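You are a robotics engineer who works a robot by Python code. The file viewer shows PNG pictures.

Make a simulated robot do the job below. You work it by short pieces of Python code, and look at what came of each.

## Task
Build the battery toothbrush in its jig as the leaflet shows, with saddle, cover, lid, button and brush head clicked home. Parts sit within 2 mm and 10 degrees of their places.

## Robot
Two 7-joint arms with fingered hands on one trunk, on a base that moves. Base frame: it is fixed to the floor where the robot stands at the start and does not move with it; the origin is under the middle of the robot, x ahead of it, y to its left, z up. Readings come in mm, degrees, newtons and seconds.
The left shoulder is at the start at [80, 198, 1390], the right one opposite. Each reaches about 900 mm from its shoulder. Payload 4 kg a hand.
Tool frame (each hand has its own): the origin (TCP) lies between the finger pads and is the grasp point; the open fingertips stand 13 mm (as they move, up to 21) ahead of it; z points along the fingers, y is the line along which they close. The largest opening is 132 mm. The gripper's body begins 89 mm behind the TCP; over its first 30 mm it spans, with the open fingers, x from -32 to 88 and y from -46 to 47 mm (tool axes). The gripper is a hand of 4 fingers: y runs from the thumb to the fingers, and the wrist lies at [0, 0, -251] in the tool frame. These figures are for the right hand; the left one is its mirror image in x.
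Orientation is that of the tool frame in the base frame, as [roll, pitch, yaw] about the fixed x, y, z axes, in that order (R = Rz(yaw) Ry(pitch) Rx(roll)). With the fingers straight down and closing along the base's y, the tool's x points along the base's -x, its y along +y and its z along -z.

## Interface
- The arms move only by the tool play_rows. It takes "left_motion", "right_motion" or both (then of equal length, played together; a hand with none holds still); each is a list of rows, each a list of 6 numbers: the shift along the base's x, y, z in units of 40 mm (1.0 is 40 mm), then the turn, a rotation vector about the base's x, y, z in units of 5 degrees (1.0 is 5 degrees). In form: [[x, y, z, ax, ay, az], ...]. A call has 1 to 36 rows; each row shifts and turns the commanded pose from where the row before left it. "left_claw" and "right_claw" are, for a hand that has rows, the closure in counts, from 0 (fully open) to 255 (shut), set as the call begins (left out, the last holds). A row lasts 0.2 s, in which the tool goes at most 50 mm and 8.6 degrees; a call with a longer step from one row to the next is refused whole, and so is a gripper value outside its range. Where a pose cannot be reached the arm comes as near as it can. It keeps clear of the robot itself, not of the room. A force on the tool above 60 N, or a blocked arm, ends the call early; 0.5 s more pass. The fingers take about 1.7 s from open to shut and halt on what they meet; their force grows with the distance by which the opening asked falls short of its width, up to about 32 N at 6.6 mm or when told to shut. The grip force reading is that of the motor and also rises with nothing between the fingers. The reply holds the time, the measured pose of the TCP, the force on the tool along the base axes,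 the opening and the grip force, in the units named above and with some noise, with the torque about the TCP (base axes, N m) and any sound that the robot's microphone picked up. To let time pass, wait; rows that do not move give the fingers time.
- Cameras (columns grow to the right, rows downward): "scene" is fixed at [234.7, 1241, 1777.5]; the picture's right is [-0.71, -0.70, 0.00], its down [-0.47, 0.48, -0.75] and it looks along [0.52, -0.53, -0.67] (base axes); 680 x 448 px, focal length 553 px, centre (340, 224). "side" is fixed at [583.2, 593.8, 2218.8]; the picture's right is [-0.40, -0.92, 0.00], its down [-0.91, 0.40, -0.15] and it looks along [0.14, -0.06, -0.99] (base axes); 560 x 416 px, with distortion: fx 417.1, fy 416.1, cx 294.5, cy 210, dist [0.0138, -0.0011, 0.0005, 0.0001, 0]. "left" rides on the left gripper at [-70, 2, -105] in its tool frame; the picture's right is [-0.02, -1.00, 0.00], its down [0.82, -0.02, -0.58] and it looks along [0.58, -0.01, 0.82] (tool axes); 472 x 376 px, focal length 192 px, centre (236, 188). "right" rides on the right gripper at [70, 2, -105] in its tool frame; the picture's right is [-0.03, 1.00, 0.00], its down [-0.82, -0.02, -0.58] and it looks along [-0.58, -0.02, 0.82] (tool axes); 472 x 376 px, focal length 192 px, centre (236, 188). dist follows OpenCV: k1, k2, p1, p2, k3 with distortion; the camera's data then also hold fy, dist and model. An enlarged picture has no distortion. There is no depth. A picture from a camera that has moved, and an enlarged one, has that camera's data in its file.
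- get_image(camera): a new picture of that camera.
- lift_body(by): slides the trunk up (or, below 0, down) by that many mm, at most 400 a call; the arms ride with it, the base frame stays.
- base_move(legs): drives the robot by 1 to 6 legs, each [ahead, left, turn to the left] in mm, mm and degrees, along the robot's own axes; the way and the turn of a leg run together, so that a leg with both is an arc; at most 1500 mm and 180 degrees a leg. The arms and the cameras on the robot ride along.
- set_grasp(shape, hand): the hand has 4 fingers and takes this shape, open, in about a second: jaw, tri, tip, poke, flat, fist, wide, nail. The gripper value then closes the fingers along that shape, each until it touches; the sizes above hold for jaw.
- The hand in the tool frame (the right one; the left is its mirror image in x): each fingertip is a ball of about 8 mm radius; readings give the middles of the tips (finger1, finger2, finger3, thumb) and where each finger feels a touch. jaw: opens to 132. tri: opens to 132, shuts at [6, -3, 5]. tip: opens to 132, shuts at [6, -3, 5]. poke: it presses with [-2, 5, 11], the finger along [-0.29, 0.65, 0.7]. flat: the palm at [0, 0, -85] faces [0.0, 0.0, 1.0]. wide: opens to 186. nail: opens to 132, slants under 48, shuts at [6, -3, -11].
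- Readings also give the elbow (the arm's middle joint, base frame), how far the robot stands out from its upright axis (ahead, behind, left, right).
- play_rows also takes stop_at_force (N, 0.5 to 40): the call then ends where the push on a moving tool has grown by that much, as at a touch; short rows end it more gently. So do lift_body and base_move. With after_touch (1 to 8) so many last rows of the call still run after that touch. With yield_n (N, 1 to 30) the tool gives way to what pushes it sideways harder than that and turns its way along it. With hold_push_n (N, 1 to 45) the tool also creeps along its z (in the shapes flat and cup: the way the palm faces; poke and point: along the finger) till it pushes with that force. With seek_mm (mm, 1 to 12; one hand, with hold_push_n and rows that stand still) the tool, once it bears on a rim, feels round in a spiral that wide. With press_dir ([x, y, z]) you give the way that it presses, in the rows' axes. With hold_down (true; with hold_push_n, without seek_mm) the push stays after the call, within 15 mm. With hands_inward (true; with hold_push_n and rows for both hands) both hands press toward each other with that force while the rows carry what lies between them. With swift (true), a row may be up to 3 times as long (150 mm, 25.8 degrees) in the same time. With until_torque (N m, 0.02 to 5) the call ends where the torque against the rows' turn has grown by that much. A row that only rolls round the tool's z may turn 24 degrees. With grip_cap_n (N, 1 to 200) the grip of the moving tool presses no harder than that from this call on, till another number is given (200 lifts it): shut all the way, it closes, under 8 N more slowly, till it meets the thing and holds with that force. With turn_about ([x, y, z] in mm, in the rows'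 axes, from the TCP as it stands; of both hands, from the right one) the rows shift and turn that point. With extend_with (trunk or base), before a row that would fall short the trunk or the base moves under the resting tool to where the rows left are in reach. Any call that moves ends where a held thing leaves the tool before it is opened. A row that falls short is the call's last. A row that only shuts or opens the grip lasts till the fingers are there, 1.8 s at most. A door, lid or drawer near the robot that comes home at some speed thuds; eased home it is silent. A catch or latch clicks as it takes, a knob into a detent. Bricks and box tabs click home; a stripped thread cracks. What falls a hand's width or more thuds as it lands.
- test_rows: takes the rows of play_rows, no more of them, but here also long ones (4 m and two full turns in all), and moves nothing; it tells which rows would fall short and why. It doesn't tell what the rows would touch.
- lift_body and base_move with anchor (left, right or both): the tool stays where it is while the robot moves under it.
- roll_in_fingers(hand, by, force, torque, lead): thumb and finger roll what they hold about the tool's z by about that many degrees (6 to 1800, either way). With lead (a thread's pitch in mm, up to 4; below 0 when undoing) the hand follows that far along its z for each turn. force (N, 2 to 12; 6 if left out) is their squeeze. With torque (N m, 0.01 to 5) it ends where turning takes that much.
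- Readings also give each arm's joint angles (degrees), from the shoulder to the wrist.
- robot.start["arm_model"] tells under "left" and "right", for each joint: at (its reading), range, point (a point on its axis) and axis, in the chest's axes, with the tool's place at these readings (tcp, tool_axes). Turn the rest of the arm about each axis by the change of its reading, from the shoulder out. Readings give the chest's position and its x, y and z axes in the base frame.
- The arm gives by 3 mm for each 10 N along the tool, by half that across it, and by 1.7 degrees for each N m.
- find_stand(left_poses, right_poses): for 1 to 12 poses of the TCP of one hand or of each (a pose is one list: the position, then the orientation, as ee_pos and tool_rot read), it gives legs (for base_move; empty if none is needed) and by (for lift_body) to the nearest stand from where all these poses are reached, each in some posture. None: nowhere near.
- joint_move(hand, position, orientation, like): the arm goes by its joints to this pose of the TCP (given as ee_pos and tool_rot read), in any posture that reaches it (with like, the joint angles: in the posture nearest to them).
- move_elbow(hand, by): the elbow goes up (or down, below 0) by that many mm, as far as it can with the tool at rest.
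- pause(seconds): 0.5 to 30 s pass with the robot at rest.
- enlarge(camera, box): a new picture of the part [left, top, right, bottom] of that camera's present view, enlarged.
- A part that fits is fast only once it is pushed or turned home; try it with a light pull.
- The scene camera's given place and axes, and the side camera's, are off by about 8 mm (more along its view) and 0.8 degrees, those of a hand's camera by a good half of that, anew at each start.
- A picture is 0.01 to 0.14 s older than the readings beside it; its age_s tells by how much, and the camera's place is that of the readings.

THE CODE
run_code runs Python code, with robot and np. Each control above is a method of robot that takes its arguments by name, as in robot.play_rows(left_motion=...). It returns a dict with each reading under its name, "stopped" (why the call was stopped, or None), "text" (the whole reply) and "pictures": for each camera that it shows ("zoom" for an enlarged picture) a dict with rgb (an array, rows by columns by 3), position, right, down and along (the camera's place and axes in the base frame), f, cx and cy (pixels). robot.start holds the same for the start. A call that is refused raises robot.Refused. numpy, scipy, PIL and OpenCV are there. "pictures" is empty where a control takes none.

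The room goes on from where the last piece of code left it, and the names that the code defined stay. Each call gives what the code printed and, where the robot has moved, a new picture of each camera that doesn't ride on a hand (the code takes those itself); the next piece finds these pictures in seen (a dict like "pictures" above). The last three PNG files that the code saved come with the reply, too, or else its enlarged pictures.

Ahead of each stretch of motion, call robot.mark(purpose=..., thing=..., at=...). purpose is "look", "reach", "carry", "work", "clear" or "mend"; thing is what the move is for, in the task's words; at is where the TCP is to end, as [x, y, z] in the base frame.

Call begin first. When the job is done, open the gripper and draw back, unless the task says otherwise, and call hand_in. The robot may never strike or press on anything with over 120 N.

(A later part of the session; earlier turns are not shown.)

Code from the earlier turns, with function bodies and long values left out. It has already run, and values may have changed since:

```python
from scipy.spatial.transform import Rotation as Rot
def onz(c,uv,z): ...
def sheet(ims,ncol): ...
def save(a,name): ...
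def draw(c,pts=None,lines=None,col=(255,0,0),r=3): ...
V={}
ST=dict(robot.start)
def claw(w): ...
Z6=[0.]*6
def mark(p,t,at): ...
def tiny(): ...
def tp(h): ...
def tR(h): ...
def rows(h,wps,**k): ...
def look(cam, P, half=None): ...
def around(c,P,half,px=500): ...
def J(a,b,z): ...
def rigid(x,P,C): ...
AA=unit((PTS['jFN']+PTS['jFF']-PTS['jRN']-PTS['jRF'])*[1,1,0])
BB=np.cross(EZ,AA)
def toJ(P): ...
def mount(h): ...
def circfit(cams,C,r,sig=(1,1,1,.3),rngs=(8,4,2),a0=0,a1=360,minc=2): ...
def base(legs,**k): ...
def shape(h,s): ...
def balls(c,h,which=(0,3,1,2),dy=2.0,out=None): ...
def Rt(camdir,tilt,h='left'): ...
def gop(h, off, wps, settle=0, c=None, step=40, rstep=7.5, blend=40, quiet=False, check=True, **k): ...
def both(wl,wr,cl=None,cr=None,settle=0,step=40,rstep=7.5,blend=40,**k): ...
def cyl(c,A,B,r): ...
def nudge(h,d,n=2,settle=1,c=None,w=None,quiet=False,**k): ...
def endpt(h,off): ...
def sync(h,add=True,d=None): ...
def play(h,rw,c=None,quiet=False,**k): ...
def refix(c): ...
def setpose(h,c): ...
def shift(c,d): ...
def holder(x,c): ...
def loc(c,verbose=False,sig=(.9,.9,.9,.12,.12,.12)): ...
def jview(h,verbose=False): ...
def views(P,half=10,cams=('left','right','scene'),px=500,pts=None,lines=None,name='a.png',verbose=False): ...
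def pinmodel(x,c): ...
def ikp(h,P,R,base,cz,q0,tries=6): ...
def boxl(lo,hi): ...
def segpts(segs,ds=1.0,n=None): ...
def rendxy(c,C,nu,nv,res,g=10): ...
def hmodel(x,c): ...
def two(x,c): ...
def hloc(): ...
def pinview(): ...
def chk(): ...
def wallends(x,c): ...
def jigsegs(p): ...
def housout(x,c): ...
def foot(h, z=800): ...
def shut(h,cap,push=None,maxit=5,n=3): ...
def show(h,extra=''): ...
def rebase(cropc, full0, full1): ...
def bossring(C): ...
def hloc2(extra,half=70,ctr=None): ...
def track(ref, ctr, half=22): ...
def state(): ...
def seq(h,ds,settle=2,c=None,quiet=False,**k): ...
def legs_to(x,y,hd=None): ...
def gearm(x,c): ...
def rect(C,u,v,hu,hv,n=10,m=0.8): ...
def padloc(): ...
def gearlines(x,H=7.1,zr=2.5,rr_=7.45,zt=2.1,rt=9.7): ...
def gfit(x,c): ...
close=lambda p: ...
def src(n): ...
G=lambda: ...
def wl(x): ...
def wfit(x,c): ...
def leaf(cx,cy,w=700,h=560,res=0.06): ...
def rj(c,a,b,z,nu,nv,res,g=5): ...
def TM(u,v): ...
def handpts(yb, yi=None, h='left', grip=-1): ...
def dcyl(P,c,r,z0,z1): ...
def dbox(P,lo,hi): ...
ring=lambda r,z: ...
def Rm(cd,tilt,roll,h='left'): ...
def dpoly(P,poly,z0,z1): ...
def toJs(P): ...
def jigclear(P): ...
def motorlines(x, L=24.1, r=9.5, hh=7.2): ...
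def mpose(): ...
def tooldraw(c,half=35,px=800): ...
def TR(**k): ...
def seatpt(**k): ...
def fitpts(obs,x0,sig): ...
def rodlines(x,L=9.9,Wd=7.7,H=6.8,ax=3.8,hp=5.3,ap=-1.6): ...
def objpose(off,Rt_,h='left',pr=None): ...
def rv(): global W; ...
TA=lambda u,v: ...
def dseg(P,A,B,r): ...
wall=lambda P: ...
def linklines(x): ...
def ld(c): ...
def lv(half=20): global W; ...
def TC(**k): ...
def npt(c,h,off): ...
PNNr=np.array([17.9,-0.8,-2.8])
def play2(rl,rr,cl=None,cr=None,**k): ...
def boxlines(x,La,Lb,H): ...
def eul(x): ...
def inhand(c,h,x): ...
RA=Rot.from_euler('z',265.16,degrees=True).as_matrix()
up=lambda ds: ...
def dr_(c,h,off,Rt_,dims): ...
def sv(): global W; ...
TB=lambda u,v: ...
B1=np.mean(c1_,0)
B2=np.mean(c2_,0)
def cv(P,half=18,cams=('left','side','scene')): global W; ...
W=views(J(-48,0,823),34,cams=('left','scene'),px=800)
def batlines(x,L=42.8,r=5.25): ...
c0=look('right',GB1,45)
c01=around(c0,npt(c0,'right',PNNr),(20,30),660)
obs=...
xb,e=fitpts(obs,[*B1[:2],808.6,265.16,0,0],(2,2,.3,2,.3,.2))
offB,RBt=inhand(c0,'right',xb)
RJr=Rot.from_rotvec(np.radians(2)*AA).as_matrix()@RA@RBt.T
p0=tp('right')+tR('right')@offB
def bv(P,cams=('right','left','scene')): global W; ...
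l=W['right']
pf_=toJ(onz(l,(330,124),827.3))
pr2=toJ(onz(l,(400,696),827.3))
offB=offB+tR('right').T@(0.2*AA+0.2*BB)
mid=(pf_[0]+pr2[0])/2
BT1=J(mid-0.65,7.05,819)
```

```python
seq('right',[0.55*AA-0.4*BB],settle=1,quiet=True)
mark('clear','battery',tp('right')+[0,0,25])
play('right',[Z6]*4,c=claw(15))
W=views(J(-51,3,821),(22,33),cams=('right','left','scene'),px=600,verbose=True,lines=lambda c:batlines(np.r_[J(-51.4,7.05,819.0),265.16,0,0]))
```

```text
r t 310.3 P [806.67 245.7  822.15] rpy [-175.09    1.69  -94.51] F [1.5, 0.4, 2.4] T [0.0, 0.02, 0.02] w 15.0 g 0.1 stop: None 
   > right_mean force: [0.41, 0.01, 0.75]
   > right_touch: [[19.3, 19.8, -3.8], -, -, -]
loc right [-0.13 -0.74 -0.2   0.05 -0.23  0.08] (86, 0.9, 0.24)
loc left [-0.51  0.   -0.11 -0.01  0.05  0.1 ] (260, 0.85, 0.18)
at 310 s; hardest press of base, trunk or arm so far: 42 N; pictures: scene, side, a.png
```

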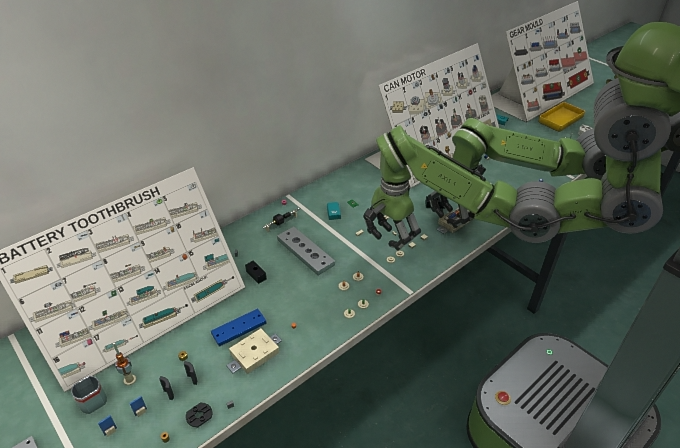

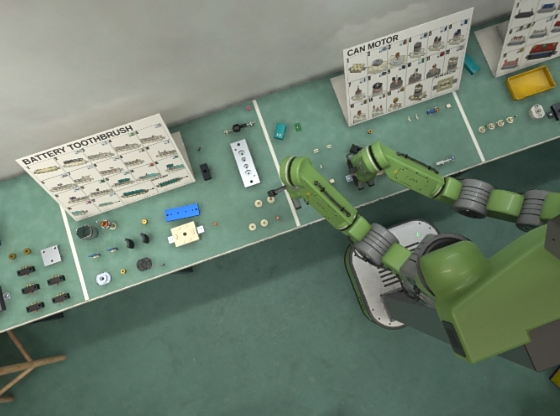

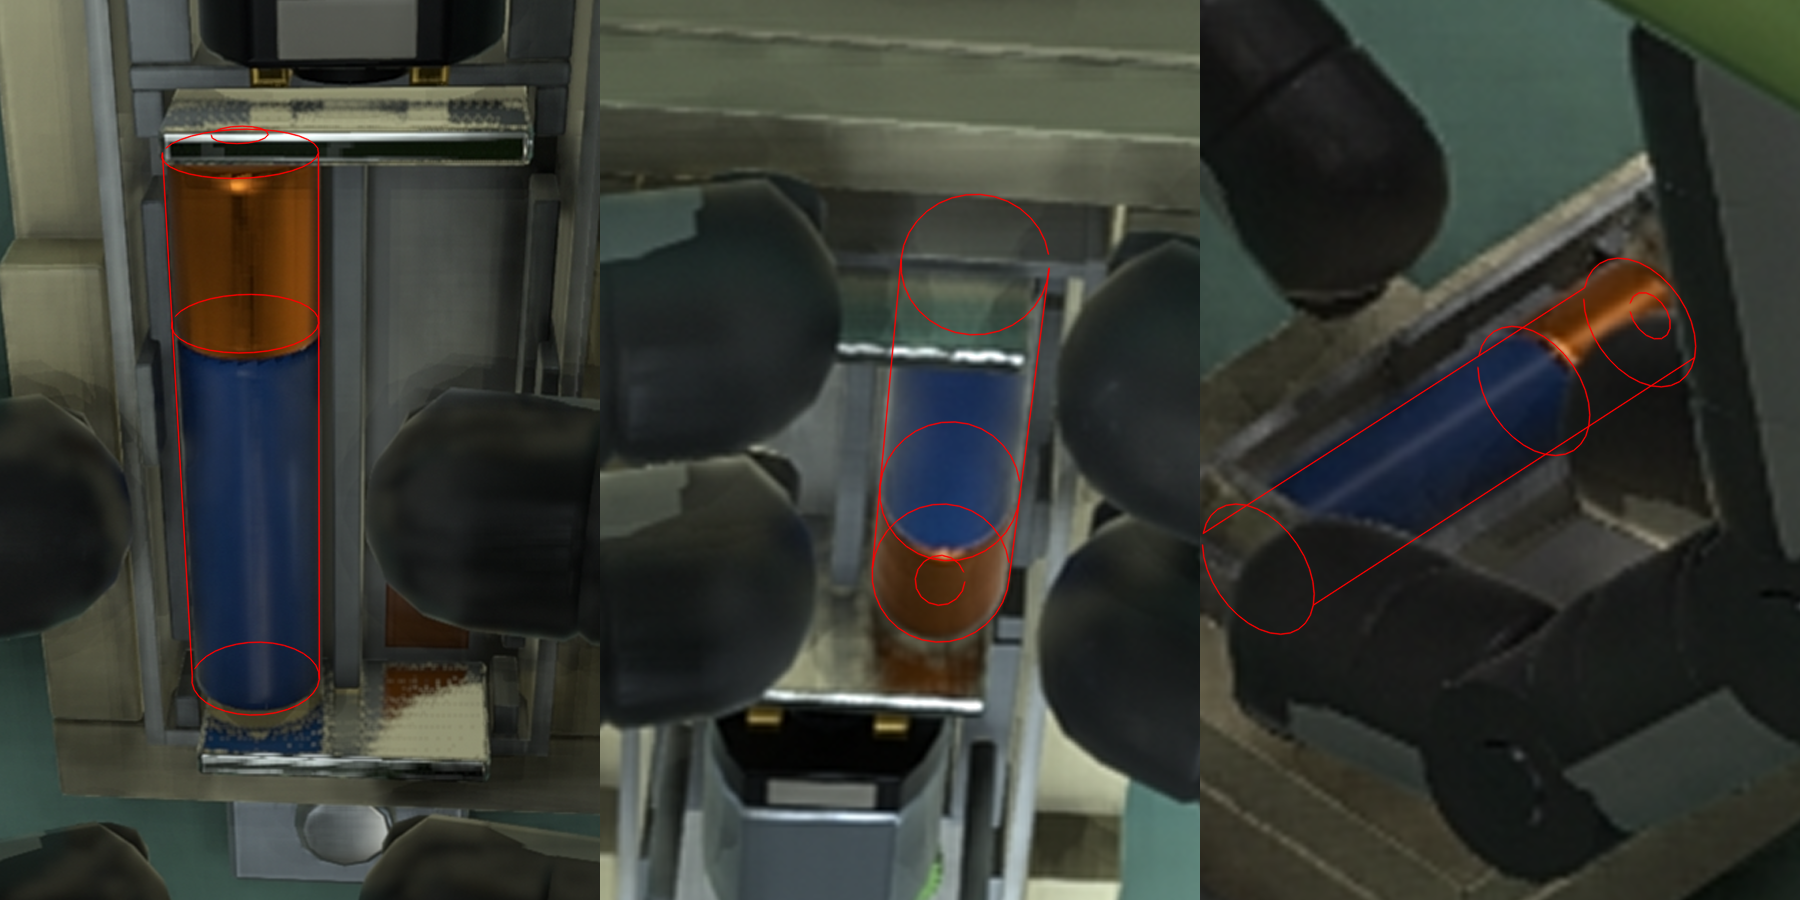

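```python
print([l for l in ST['text'].split('\n') if 'allow' in l], ST['right_joint angles'])
RB=Rm(85.16,2,-3,'right'); print(RB[:,2]); GB2=B2*[1,1,0]+[-0.4,0.5,808.6-1.6]+0.3*AA
mark('reach','battery',GB2-RB@PNNr)
p0=tp('right')
wps=[(p0+[0,0,35],tR('right')),(np.array([830,110,885]),Rm(-155,2,0,'right')),(np.array([860,-20,885]),Rm(-215,2,0,'right')),(GB2-RB@PNNr+[-15,5,55],RB),(GB2-RB@PNNr+[-1,0,15],RB)]
rw=rows('right',wps,step=40,rstep=8.2,blend=18); print(len(rw)); t=robot.test_rows(right_motion=rw)['text']; print(t.split('\n')[0])
tiny()
```

```text
["right joints allow a turn about the tool's z of: [170.0, -190.0]"] [-48.5, 9.2, 38.9, 56.0, 134.1, 123.8, 5.2]
[ 0.05 -0.04 -1.  ]
26
every row is in reach
at 310 s; hardest press of base, trunk or arm so far: 42 N; pictures: scene, side, z.png
```

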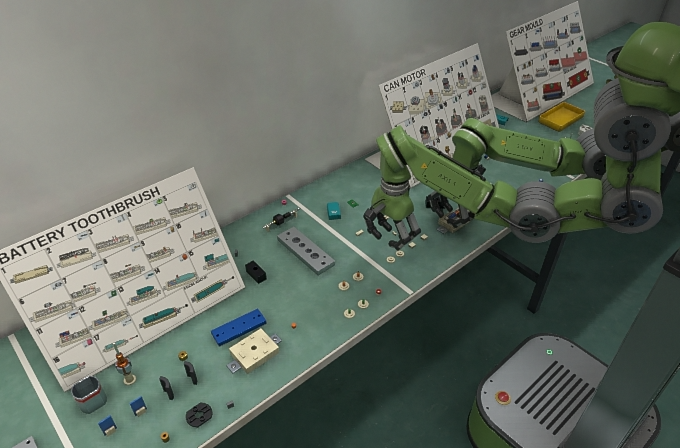

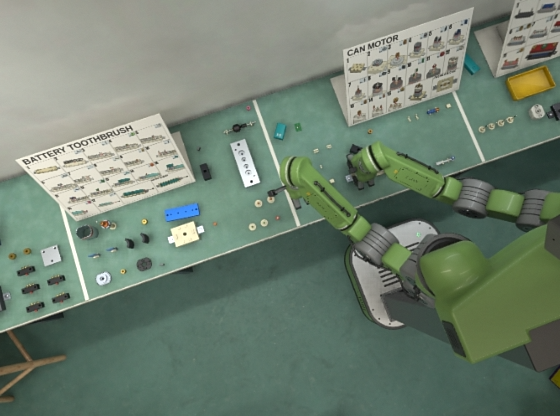

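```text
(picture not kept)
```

```python
print(list(V.keys()))
tiny()
```

```text
['S1', 'S2', 'S3', 'SA', 'C1', 'C2', 'C3', 'CA', 'R1', 'L2', 'R2', 'L3', 'R3', 'L4', 'L5', 'L6', 'L7', 'L8', 'L9', 'tmp', 'L10', 'L11', 'L12', 'R12', 'Sm', 'Cm', 'L13', 'L14', 'R14', 'Sl', 'Cl', 'L15', 'R15', 'L16', 'L17']
at 310 s; hardest press of base, trunk or arm so far: 42 N; pictures: z.png
```

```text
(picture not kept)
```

```python
mark('reach','second battery',GB2-RB@PNNr)
play('right',rw+[Z6]*2)
print(ST['right_joint angles'])
cr=look('right',B2,45); cs=look('scene',B2,40); cd_=look('side',B2,40)
xb2=np.r_[B2,85.16,0,0]
save(sheet([draw(around(c,B2,(34,30),600),None,batlines(xb2)) for c in (cr,cs,cd_)],3),'a.png')
```

```text
r t 316.2 P [ 901.09 -117.35  819.77] rpy [177.36   1.67  84.81] F [0.0, 0.4, 0.3] T [0.01, -0.01, -0.02] w 15.3 g 0.0 stop: None 
   > right_mean force: [0.59, -0.29, -0.31]
[-2.5, 14.9, 12.5, 83.8, 124.8, 139.2, 129.4]
at 316 s; hardest press of base, trunk or arm so far: 42 N; pictures: scene, side, a.png
```

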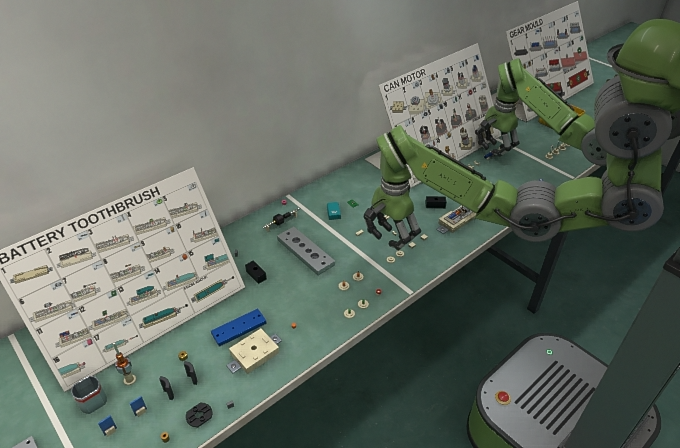

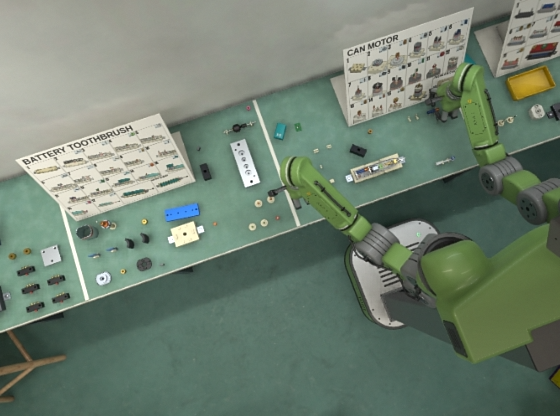

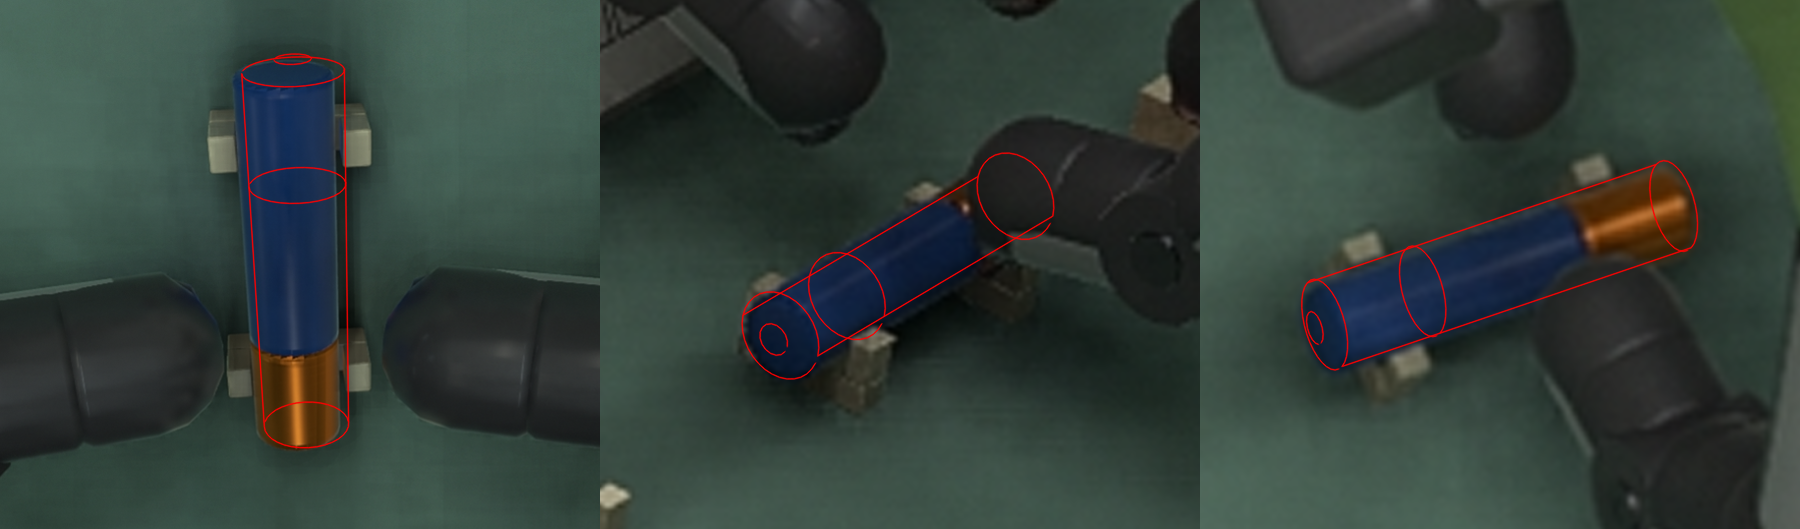

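```python
ca=around(cr,B2,(34,30),600)
zc=808.7
for uv in [(234,75),(335,75),(257,420),(340,420),(248,350),(338,350)]:
    print(uv,onz(ca,uv,zc))
print('nail pt',npt(cr,'right',PNNr),tp('right')+tR('right')@PNNr)
for uv in [(284,60),(298,447)]: print(onz(ca,uv,zc+5.25),onz(ca,uv,zc-5.25))
print(offB,RBt)
tiny()
```

```text
(234, 75) [898.26 -77.23 808.7 ]
(335, 75) [908.53 -78.57 808.7 ]
(257, 420) [ 894.69 -118.89  808.7 ]
(340, 420) [ 904.91 -120.38  808.7 ]
(248, 350) [ 895.02 -108.99  808.7 ]
(338, 350) [ 905.65 -110.51  808.7 ]
nail pt [902.48 -99.65 821.94] [901.79 -99.37 822.01]
[903.56 -74.99 813.95] [903.49 -77.84 803.45]
[ 899.46 -120.12  813.95] [ 899.02 -127.15  803.45]
[17.15 -2.08 -3.8 ] [[ 1.    0.   -0.03]
 [-0.   -1.   -0.05]
 [-0.03  0.05 -1.  ]]
at 316 s; hardest press of base, trunk or arm so far: 42 N; pictures: z.png
```

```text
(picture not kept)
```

```python
d=np.array([901.7,-98.8,807.0])-(npt(cr,'right',PNNr)*0.7+0.3*(tp('right')+tR('right')@PNNr))
print(d)
seq('right',[d*np.array([.6,.6,.4]),d*np.array([.4,.4,.4]),d*np.array([0,0,.2])],settle=2,c=claw(18),stop_at_force=5)
cr=look('right',B2,45); cs=look('scene',B2,40); cd_=look('side',B2,40)
xb2=np.r_[901.6,-98.7,808.7,85.1,0,0]
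print(npt(cr,'right',PNNr))
save(sheet([draw(around(c,B2,(34,30),600),None,batlines(xb2)) for c in (cr,cs,cd_)],3),'a.png')
```

```text
[ -0.57   0.76 -14.96]
r t 317.4 P [ 900.52 -117.17  804.29] rpy [177.36   1.77  85.01] F [0.3, 0.2, -0.2] T [0.0, -0.01, -0.03] w 17.4 g 0.1 stop: None 
   > right_mean force: [0.12, 0.12, -0.38]
[ 900.76 -100.03  806.03]
at 317 s; hardest press of base, trunk or arm so far: 42 N; pictures: scene, side, a.png
```

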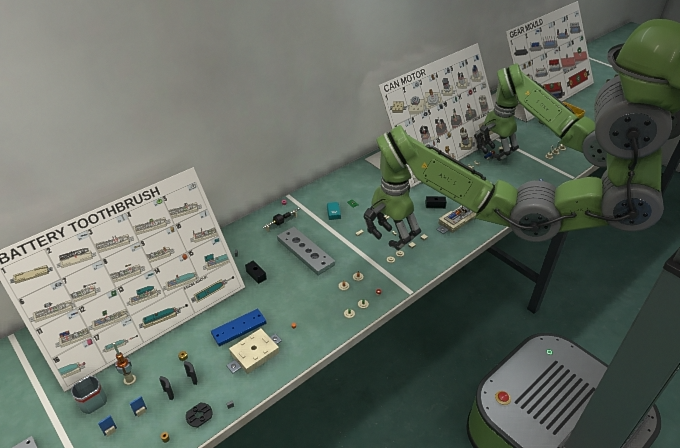

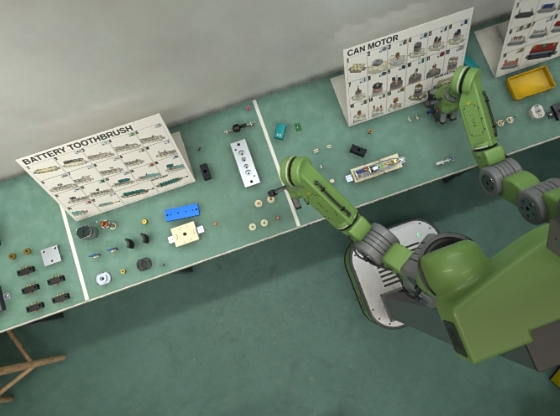

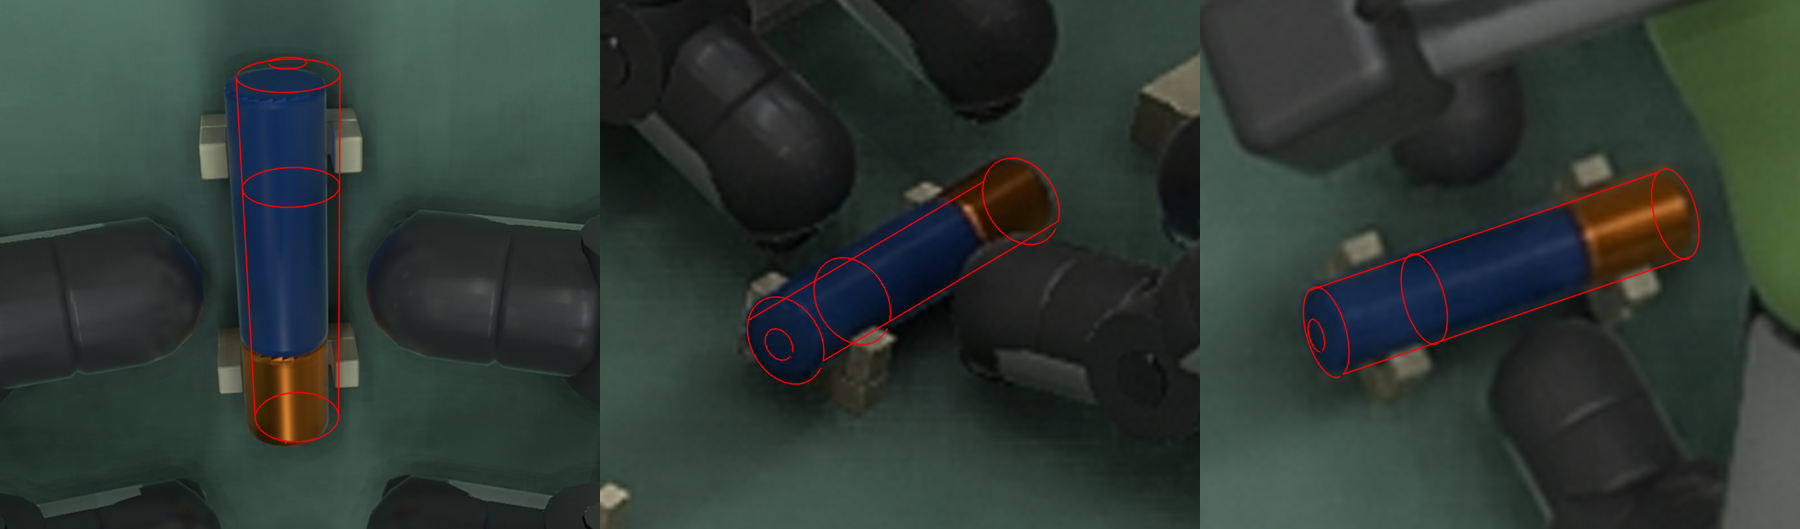

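```python
mark('reach','second battery',tp('right'))
play('right',[Z6]*7,c=255,grip_cap_n=6)
print(ST['right_fingertips'],ST['right_touch'])
cr=look('right',B2,45); cs=look('scene',B2,40); cd_=look('side',B2,40)
print(npt(cr,'right',PNNr))
Wb=[around(c,B2,(34,30),600) for c in (cr,cs,cd_)]
save(sheet([draw(c,None,batlines(xb2)) for c in Wb],3),'a.png')
```

```text
r t 319.6 P [ 900.62 -117.36  804.26] rpy [177.35   1.71  84.97] F [0.9, 0.4, 0.8] T [0.04, -0.03, -0.01] w 2.2 g 4.7 stop: None 
   > right_mean force: [0.5, -0.19, 0.79]
   > right_touch: [[17.5, 2.8, -6.5], -, -, [18.9, -5.0, -8.9]]
[[17.6, 9.3, -10.2], [-17.7, 7.5, -12.2], [-18.3, -6.3, -11.9], [18.0, -10.8, -10.2]] [[17.5, 2.8, -6.5], None, None, [18.9, -5.0, -8.9]]
[900.95 -99.92 806.48]
at 320 s; hardest press of base, trunk or arm so far: 42 N; pictures: scene, side, a.png
```

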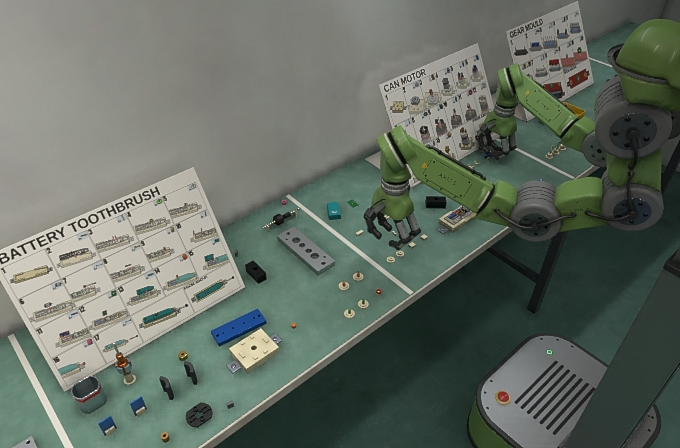

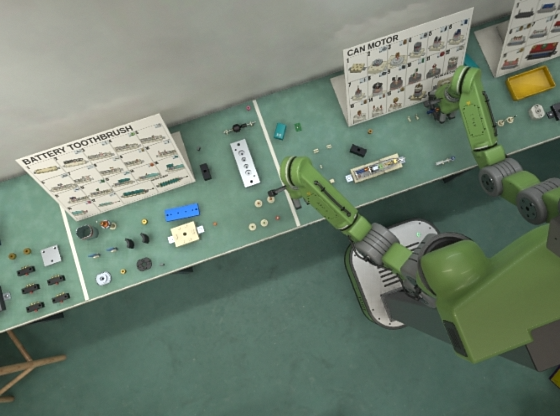

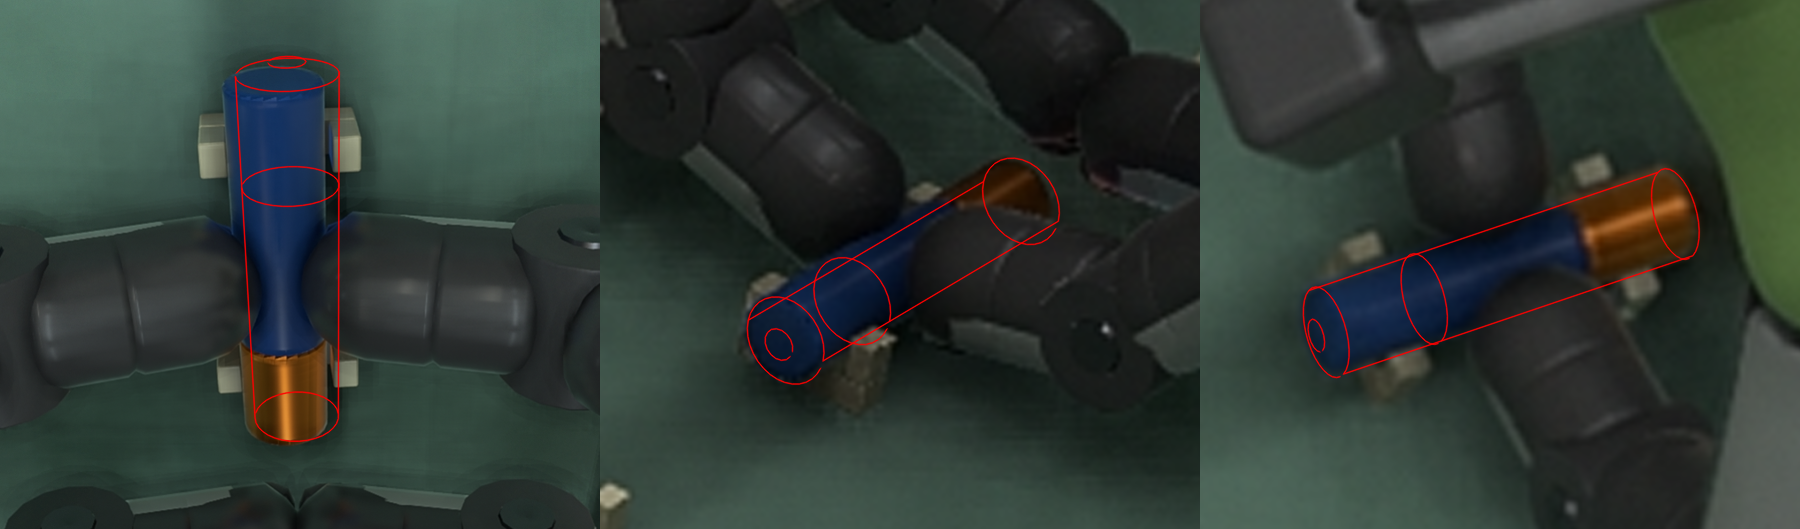

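```python
ca=Wb[0]
obs=[(ca,np.array([273,100.]),(-21.4,0,5.25)),(ca,np.array([275,66.5]),(-21.4,0,-5.25)),(ca,np.array([223,86.]),(-21.4,-5.25,0)),(ca,np.array([325,84.]),(-21.4,5.25,0)),
     (ca,np.array([286,443.]),(21.4,0,5.25)),(ca,np.array([244,418.]),(21.4,-5.25,0)),(ca,np.array([327,418.]),(21.4,5.25,0))]
x,e=fitpts(obs,[900.5,-99.5,808.6,265.1,0,0],[3,3,0.6,3,0.5,0.01]); print(x,e)
offB,RBt=inhand(cr,'right',x); print(offB,RBt)
save(sheet([draw(c,None,batlines(x)) for c in Wb],3),'a.png')
```

```text
[900.15 -99.82 807.64 264.92  -0.39   0.  ] [[ 0.32  0.14]
 [-0.28  0.08]
 [-0.   -0.04]
 [ 0.04 -0.27]
 [ 0.09  0.07]
 [-0.04  0.27]
 [-0.13 -0.22]]
[17.89 -1.55 -4.  ] [[-1.   -0.   -0.04]
 [-0.    1.    0.05]
 [ 0.04  0.05 -1.  ]]
at 320 s; hardest press of base, trunk or arm so far: 42 N; pictures: a.png
```

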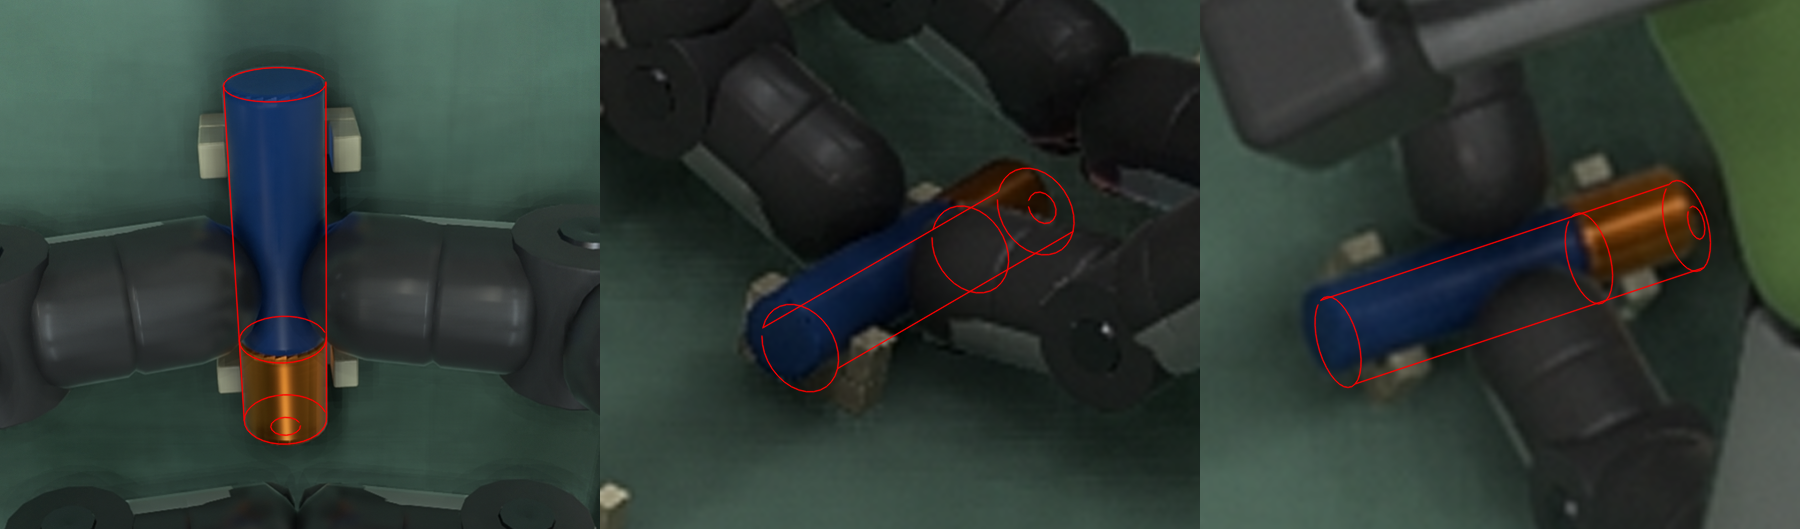

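```python
# orientation that leaves the battery level and along the jig, copper to the rear
Rp=Rm(-94.84,2.3,0,'right')
print(objpose(offB,RBt,'right',(np.zeros(3),Rp)))
T=J(-50.2,-6.4,837)
Pend=T-Rp@offB
p0=tp('right')
wps=[(p0+[0,0,35],tR('right')),(np.array([870,-60,880.]),Rm(-235,2,0,'right')),(np.array([825,110,880.]),Rm(-145,2,0,'right')),(Pend+[0,-12,28],Rp),(Pend,Rp)]
rw=rows('right',wps,step=40,rstep=8,blend=25)
print(len(rw),robot.test_rows(right_motion=rw)['text'][:200]); print(np.round(rw,2)); print(Pend)
tiny()
```

```text
[  0.02 -18.11   3.28  85.01   0.2   -2.64]
26 every row is in reach
right fingertips at the last pose, as now bent (base frame): [[781.0, 230.0, 843.0], [787.0, 266.0, 846.0], [800.0, 265.0, 846.0], [802.0, 228.0, 844.0]]
[[-0.    0.    0.34 -0.    0.    0.01]
 [-0.06  0.12  0.57 -0.02  0.04  0.65]
 [-0.14  0.26  0.24 -0.04  0.09  1.47]
 [-0.15  0.29  0.2  -0.04  0.1   1.59]
 [-0.15  0.29  0.2  -0.04  0.1   1.59]
 [-0.15  0.28  0.2  -0.04  0.1   1.55]
 [-0.13  0.31  0.13 -0.03  0.06  1.55]
 [-0.1   0.37  0.02 -0.    0.01  1.6 ]
 [-0.1   0.38  0.   -0.    0.    1.6 ]
 [-0.1   0.37  0.   -0.    0.    1.56]
 [-0.1   0.37  0.   -0.    0.    1.56]
 [-0.1   0.38  0.   -0.    0.    1.6 ]
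 [-0.1   0.38  0.   -0.   -0.    1.6 ]
 [-0.1   0.37  0.   -0.   -0.    1.56]
 [-0.1   0.37  0.   -0.   -0.    1.56]
 [-0.1   0.38  0.   -0.   -0.    1.6 ]
 [-0.1   0.38  0.   -0.   -0.    1.6 ]
 [-0.1   0.38 -0.01  0.   -0.    1.56]
 [-0.12  0.45 -0.05  0.01 -0.    1.56]
 [-0.13  0.5  -0.07  0.01 -0.    1.6 ]
 [-0.13  0.5  -0.07  0.01 -0.    1.6 ]
 [-0.12  0.48 -0.07  0.01 -0.    1.56]
 [-0.12  0.48 -0.07  0.01 -0.    1.56]
 [-0.12  0.49 -0.1   0.01 -0.    1.55]
 [-0.06  0.41 -0.43  0.   -0.    0.76]
 [-0.    0.13 -0.28  0.   -0.    0.02]]
[793.1  246.69 833.72]
at 320 s; hardest press of base, trunk or arm so far: 42 N; pictures: scene, side, z.png
```

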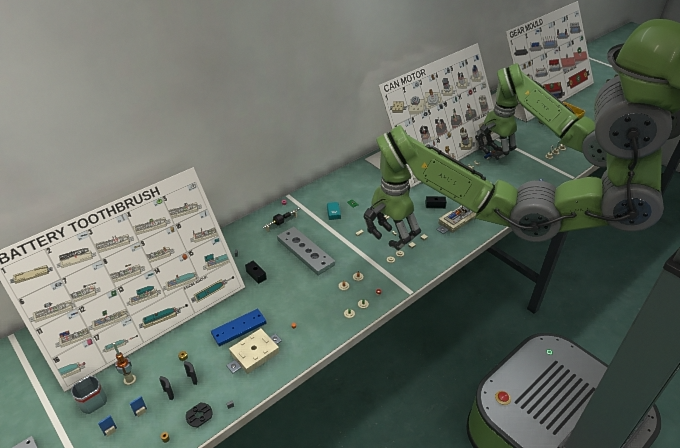

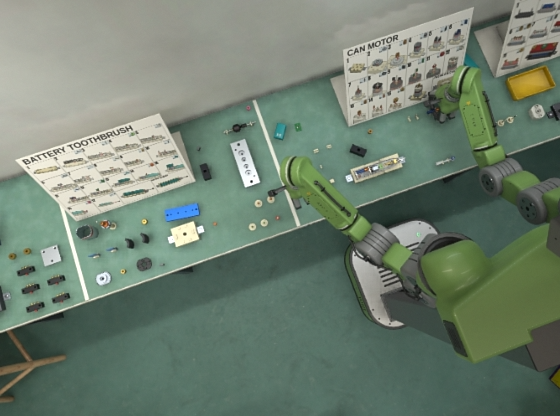

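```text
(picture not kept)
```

```python
mark('carry','second battery',J(-50.2,-6.4,826)-Rp@offB)
play('right',rw+[Z6]*2)
print(ST['right_fingertips'])
bv(J(-50.2,-6.4,830))
```

```text
r t 325.2 P [792.37 248.61 834.17] rpy [179.97   2.48 -94.66] F [0.0, 0.1, 0.7] T [-0.01, -0.02, 0.01] w 1.1 g 5.8 stop: None 
   > right_mean force: [0.14, 0.38, -0.33]
   > right_touch: [[17.9, 4.1, -3.7], -, -, [17.5, -6.0, -4.6]]
[[18.3, 9.3, -9.7], [-17.4, 5.0, -11.6], [-18.1, -4.9, -11.8], [17.5, -11.4, -10.4]]
loc right [ 0.73  0.2  -0.    0.19  0.09  0.08] (95, 0.95, 0.28)
loc left [0.63 0.55 0.61 0.05 0.06 0.03] (232, 0.89, 0.13)
nub [-74.26  -7.76 837.34] flat [-30.26  -7.79 837.19] [85.12  0.2  -2.72]
at 325 s; hardest press of base, trunk or arm so far: 42 N; pictures: scene, side, a.png
```

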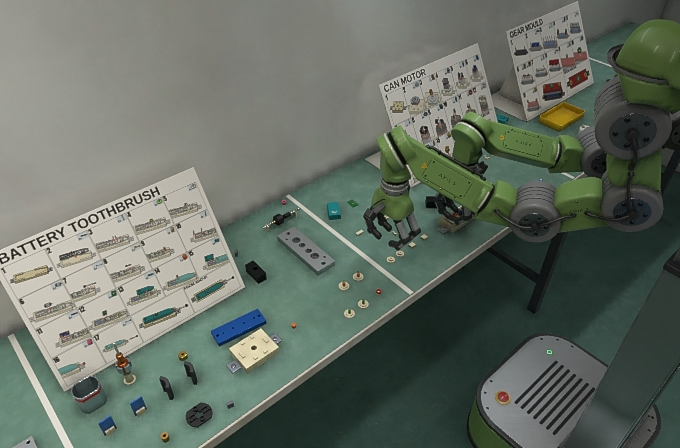

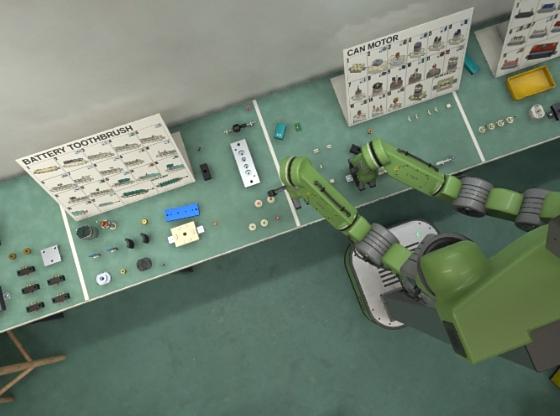

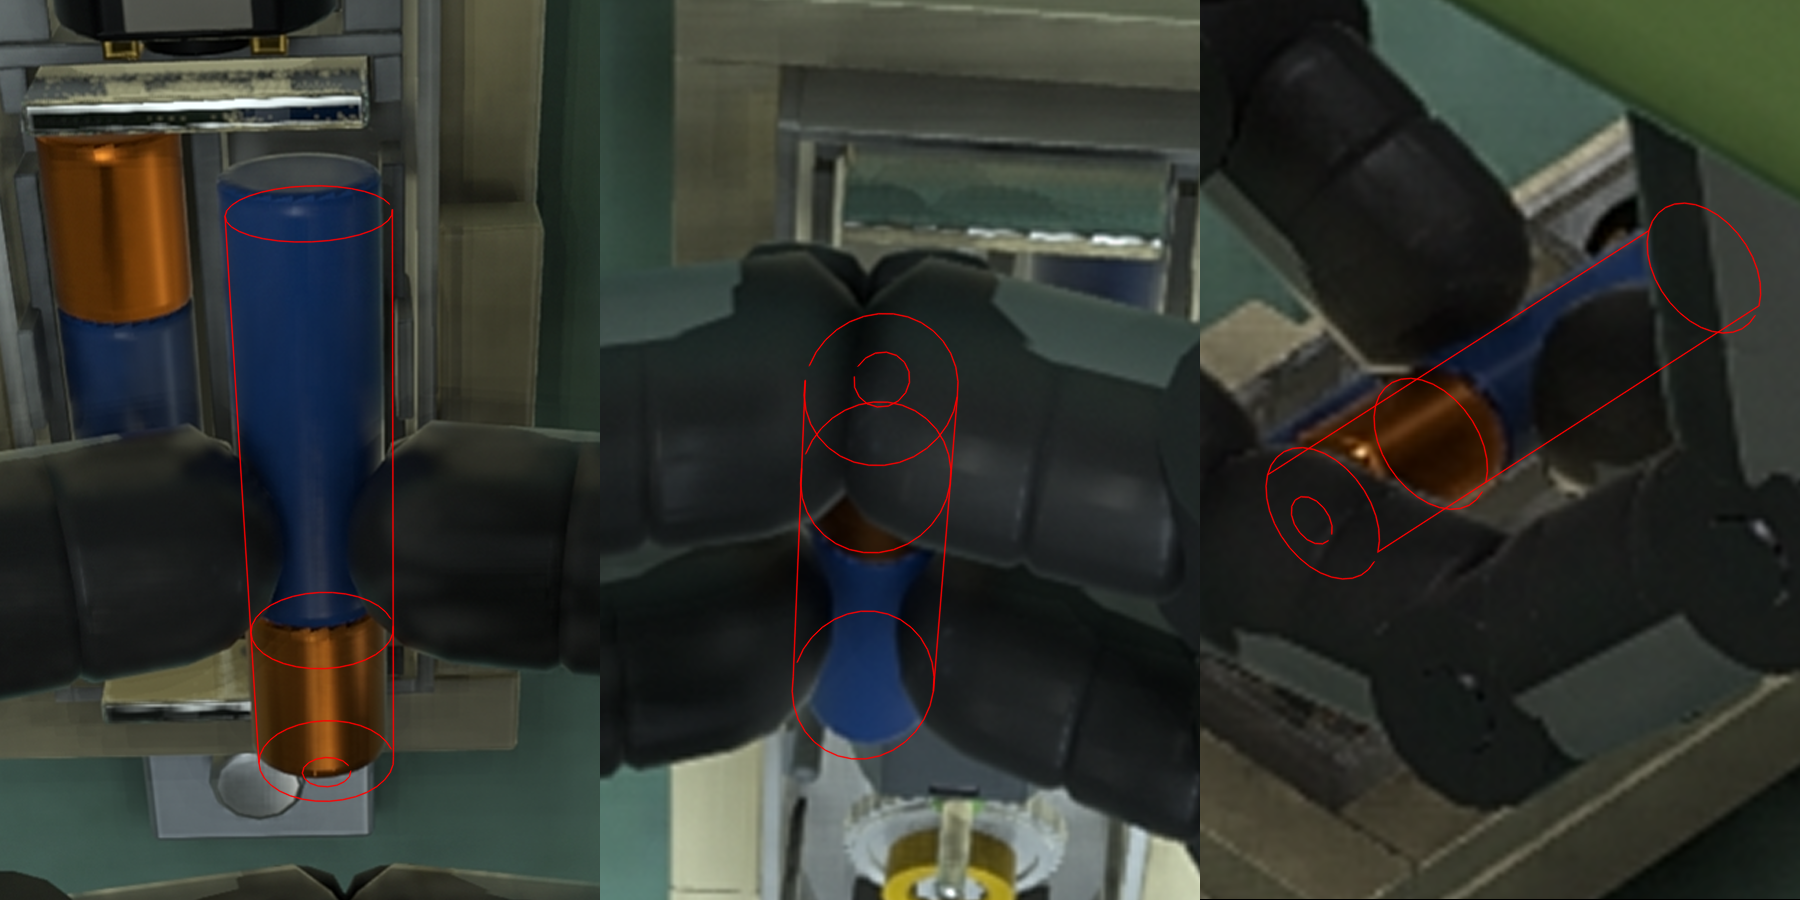

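```python
ca=W['right']
obs=[(ca,np.array([298,200.]),(-21.4,0,5.25)),(ca,np.array([300,153.]),(-21.4,0,-5.25)),(ca,np.array([217,181.]),(-21.4,-5.25,0)),(ca,np.array([381,178.]),(-21.4,5.25,0)),
     (ca,np.array([320,778.]),(21.4,0,5.25)),(ca,np.array([255,738.]),(21.4,-5.25,0)),(ca,np.array([387,737.]),(21.4,5.25,0)),
     (W['left'],np.array([865-600,742.]),(-21.4,0,5.25)),(W['left'],np.array([868-600,563.]),(9.4,0,5.25))]
x0=objpose(offB,RBt,'right'); x0[5]=0
x,e=fitpts(obs,x0,[3,3,3,3,3,0.01]); print(toJ(x[:3]),x[3:],e)
o2,R2=inhand(W['right_full'],'right',x); print(o2,R2)
R=eul(x); print('nub',toJ(x[:3]+22.6*R[:,0]),'flat',toJ(x[:3]-21.4*R[:,0]))
save(sheet([draw(W[k],None,batlines(x)) for k in('right','left','scene')],3),'a.png')
```

```text
[-49.92  -7.37 836.32] [85.5   2.62 -0.  ] [[-0.03 -0.05]
 [ 0.04  0.04]
 [-0.07 -0.2 ]
 [ 0.1  -0.35]
 [ 0.09  0.12]
 [-0.08  0.33]
 [ 0.2   0.16]
 [-0.07  0.22]
 [ 0.31 -0.37]]
[20.72 -1.28 -2.32] [[-1.  0.  0.]
 [ 0.  1.  0.]
 [-0.  0. -1.]]
nub [-72.49  -7.51 837.35] flat [-28.54  -7.25 835.34]
at 325 s; hardest press of base, trunk or arm so far: 42 N; pictures: a.png
```

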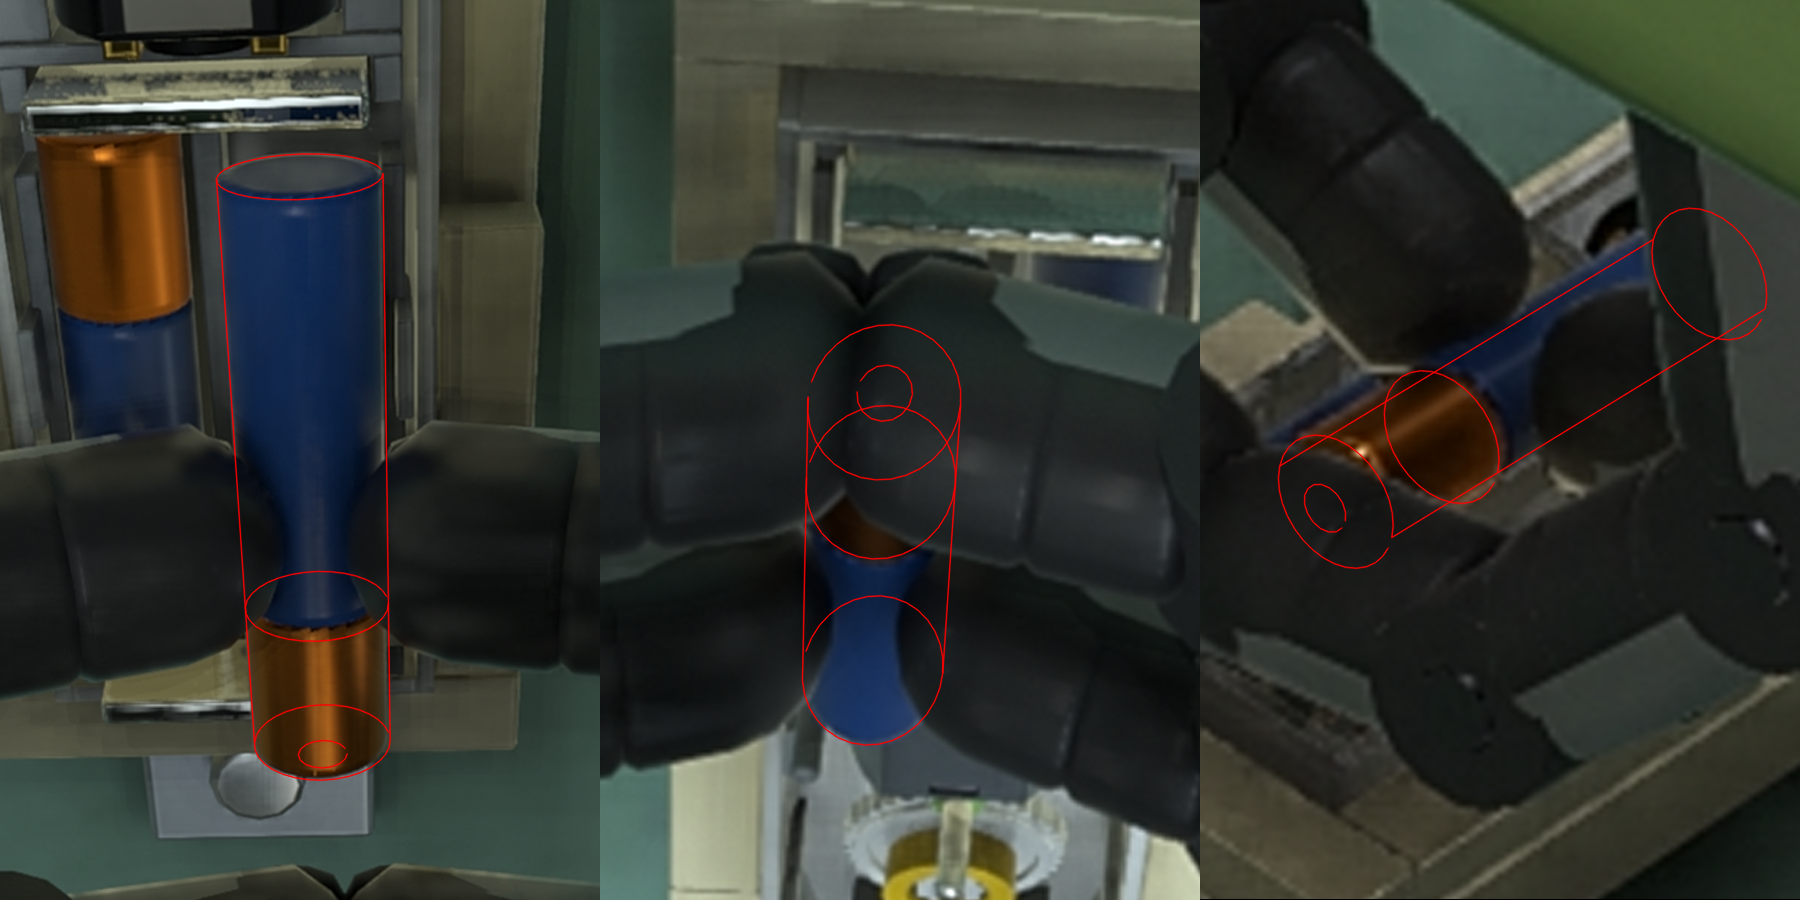

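```python
offB,RBt=o2,R2
Rp=Rm(-94.9,0.0,0,'right')
print(objpose(offB,RBt,'right',(np.zeros(3),Rp)))
gop('right',offB,[(J(-50.2,-6.5,833.3),Rp)],settle=2,step=6,rstep=2)
bv(J(-50.2,-6.4,830))
```

```text
[ -0.5  -20.76   2.32  85.26   0.14  -0.02]
r t 326.2 P [793.66 249.21 831.17] rpy [-179.96    0.23  -95.19] F [0.4, 1.2, 0.6] T [0.01, 0.03, 0.01] w 1.1 g 6.3 stop: None pt [793.06 228.44 833.41]
   > right_mean force: [0.24, 0.44, -0.24]
   > right_touch: [[18.5, 3.4, -5.1], -, -, [17.9, -6.6, -4.6]]
loc right [-0.06 -0.32  0.39  0.08  0.07 -0.01] (99, 0.96, 0.16)
loc left [ 0.05  0.67 -0.99 -0.11  0.05  0.04] (232, 0.89, 0.16)
nub [-72.72  -6.04 833.25] flat [-28.72  -6.18 833.03] [84.98  0.29 -0.14]
at 326 s; hardest press of base, trunk or arm so far: 42 N; pictures: scene, side, a.png
```

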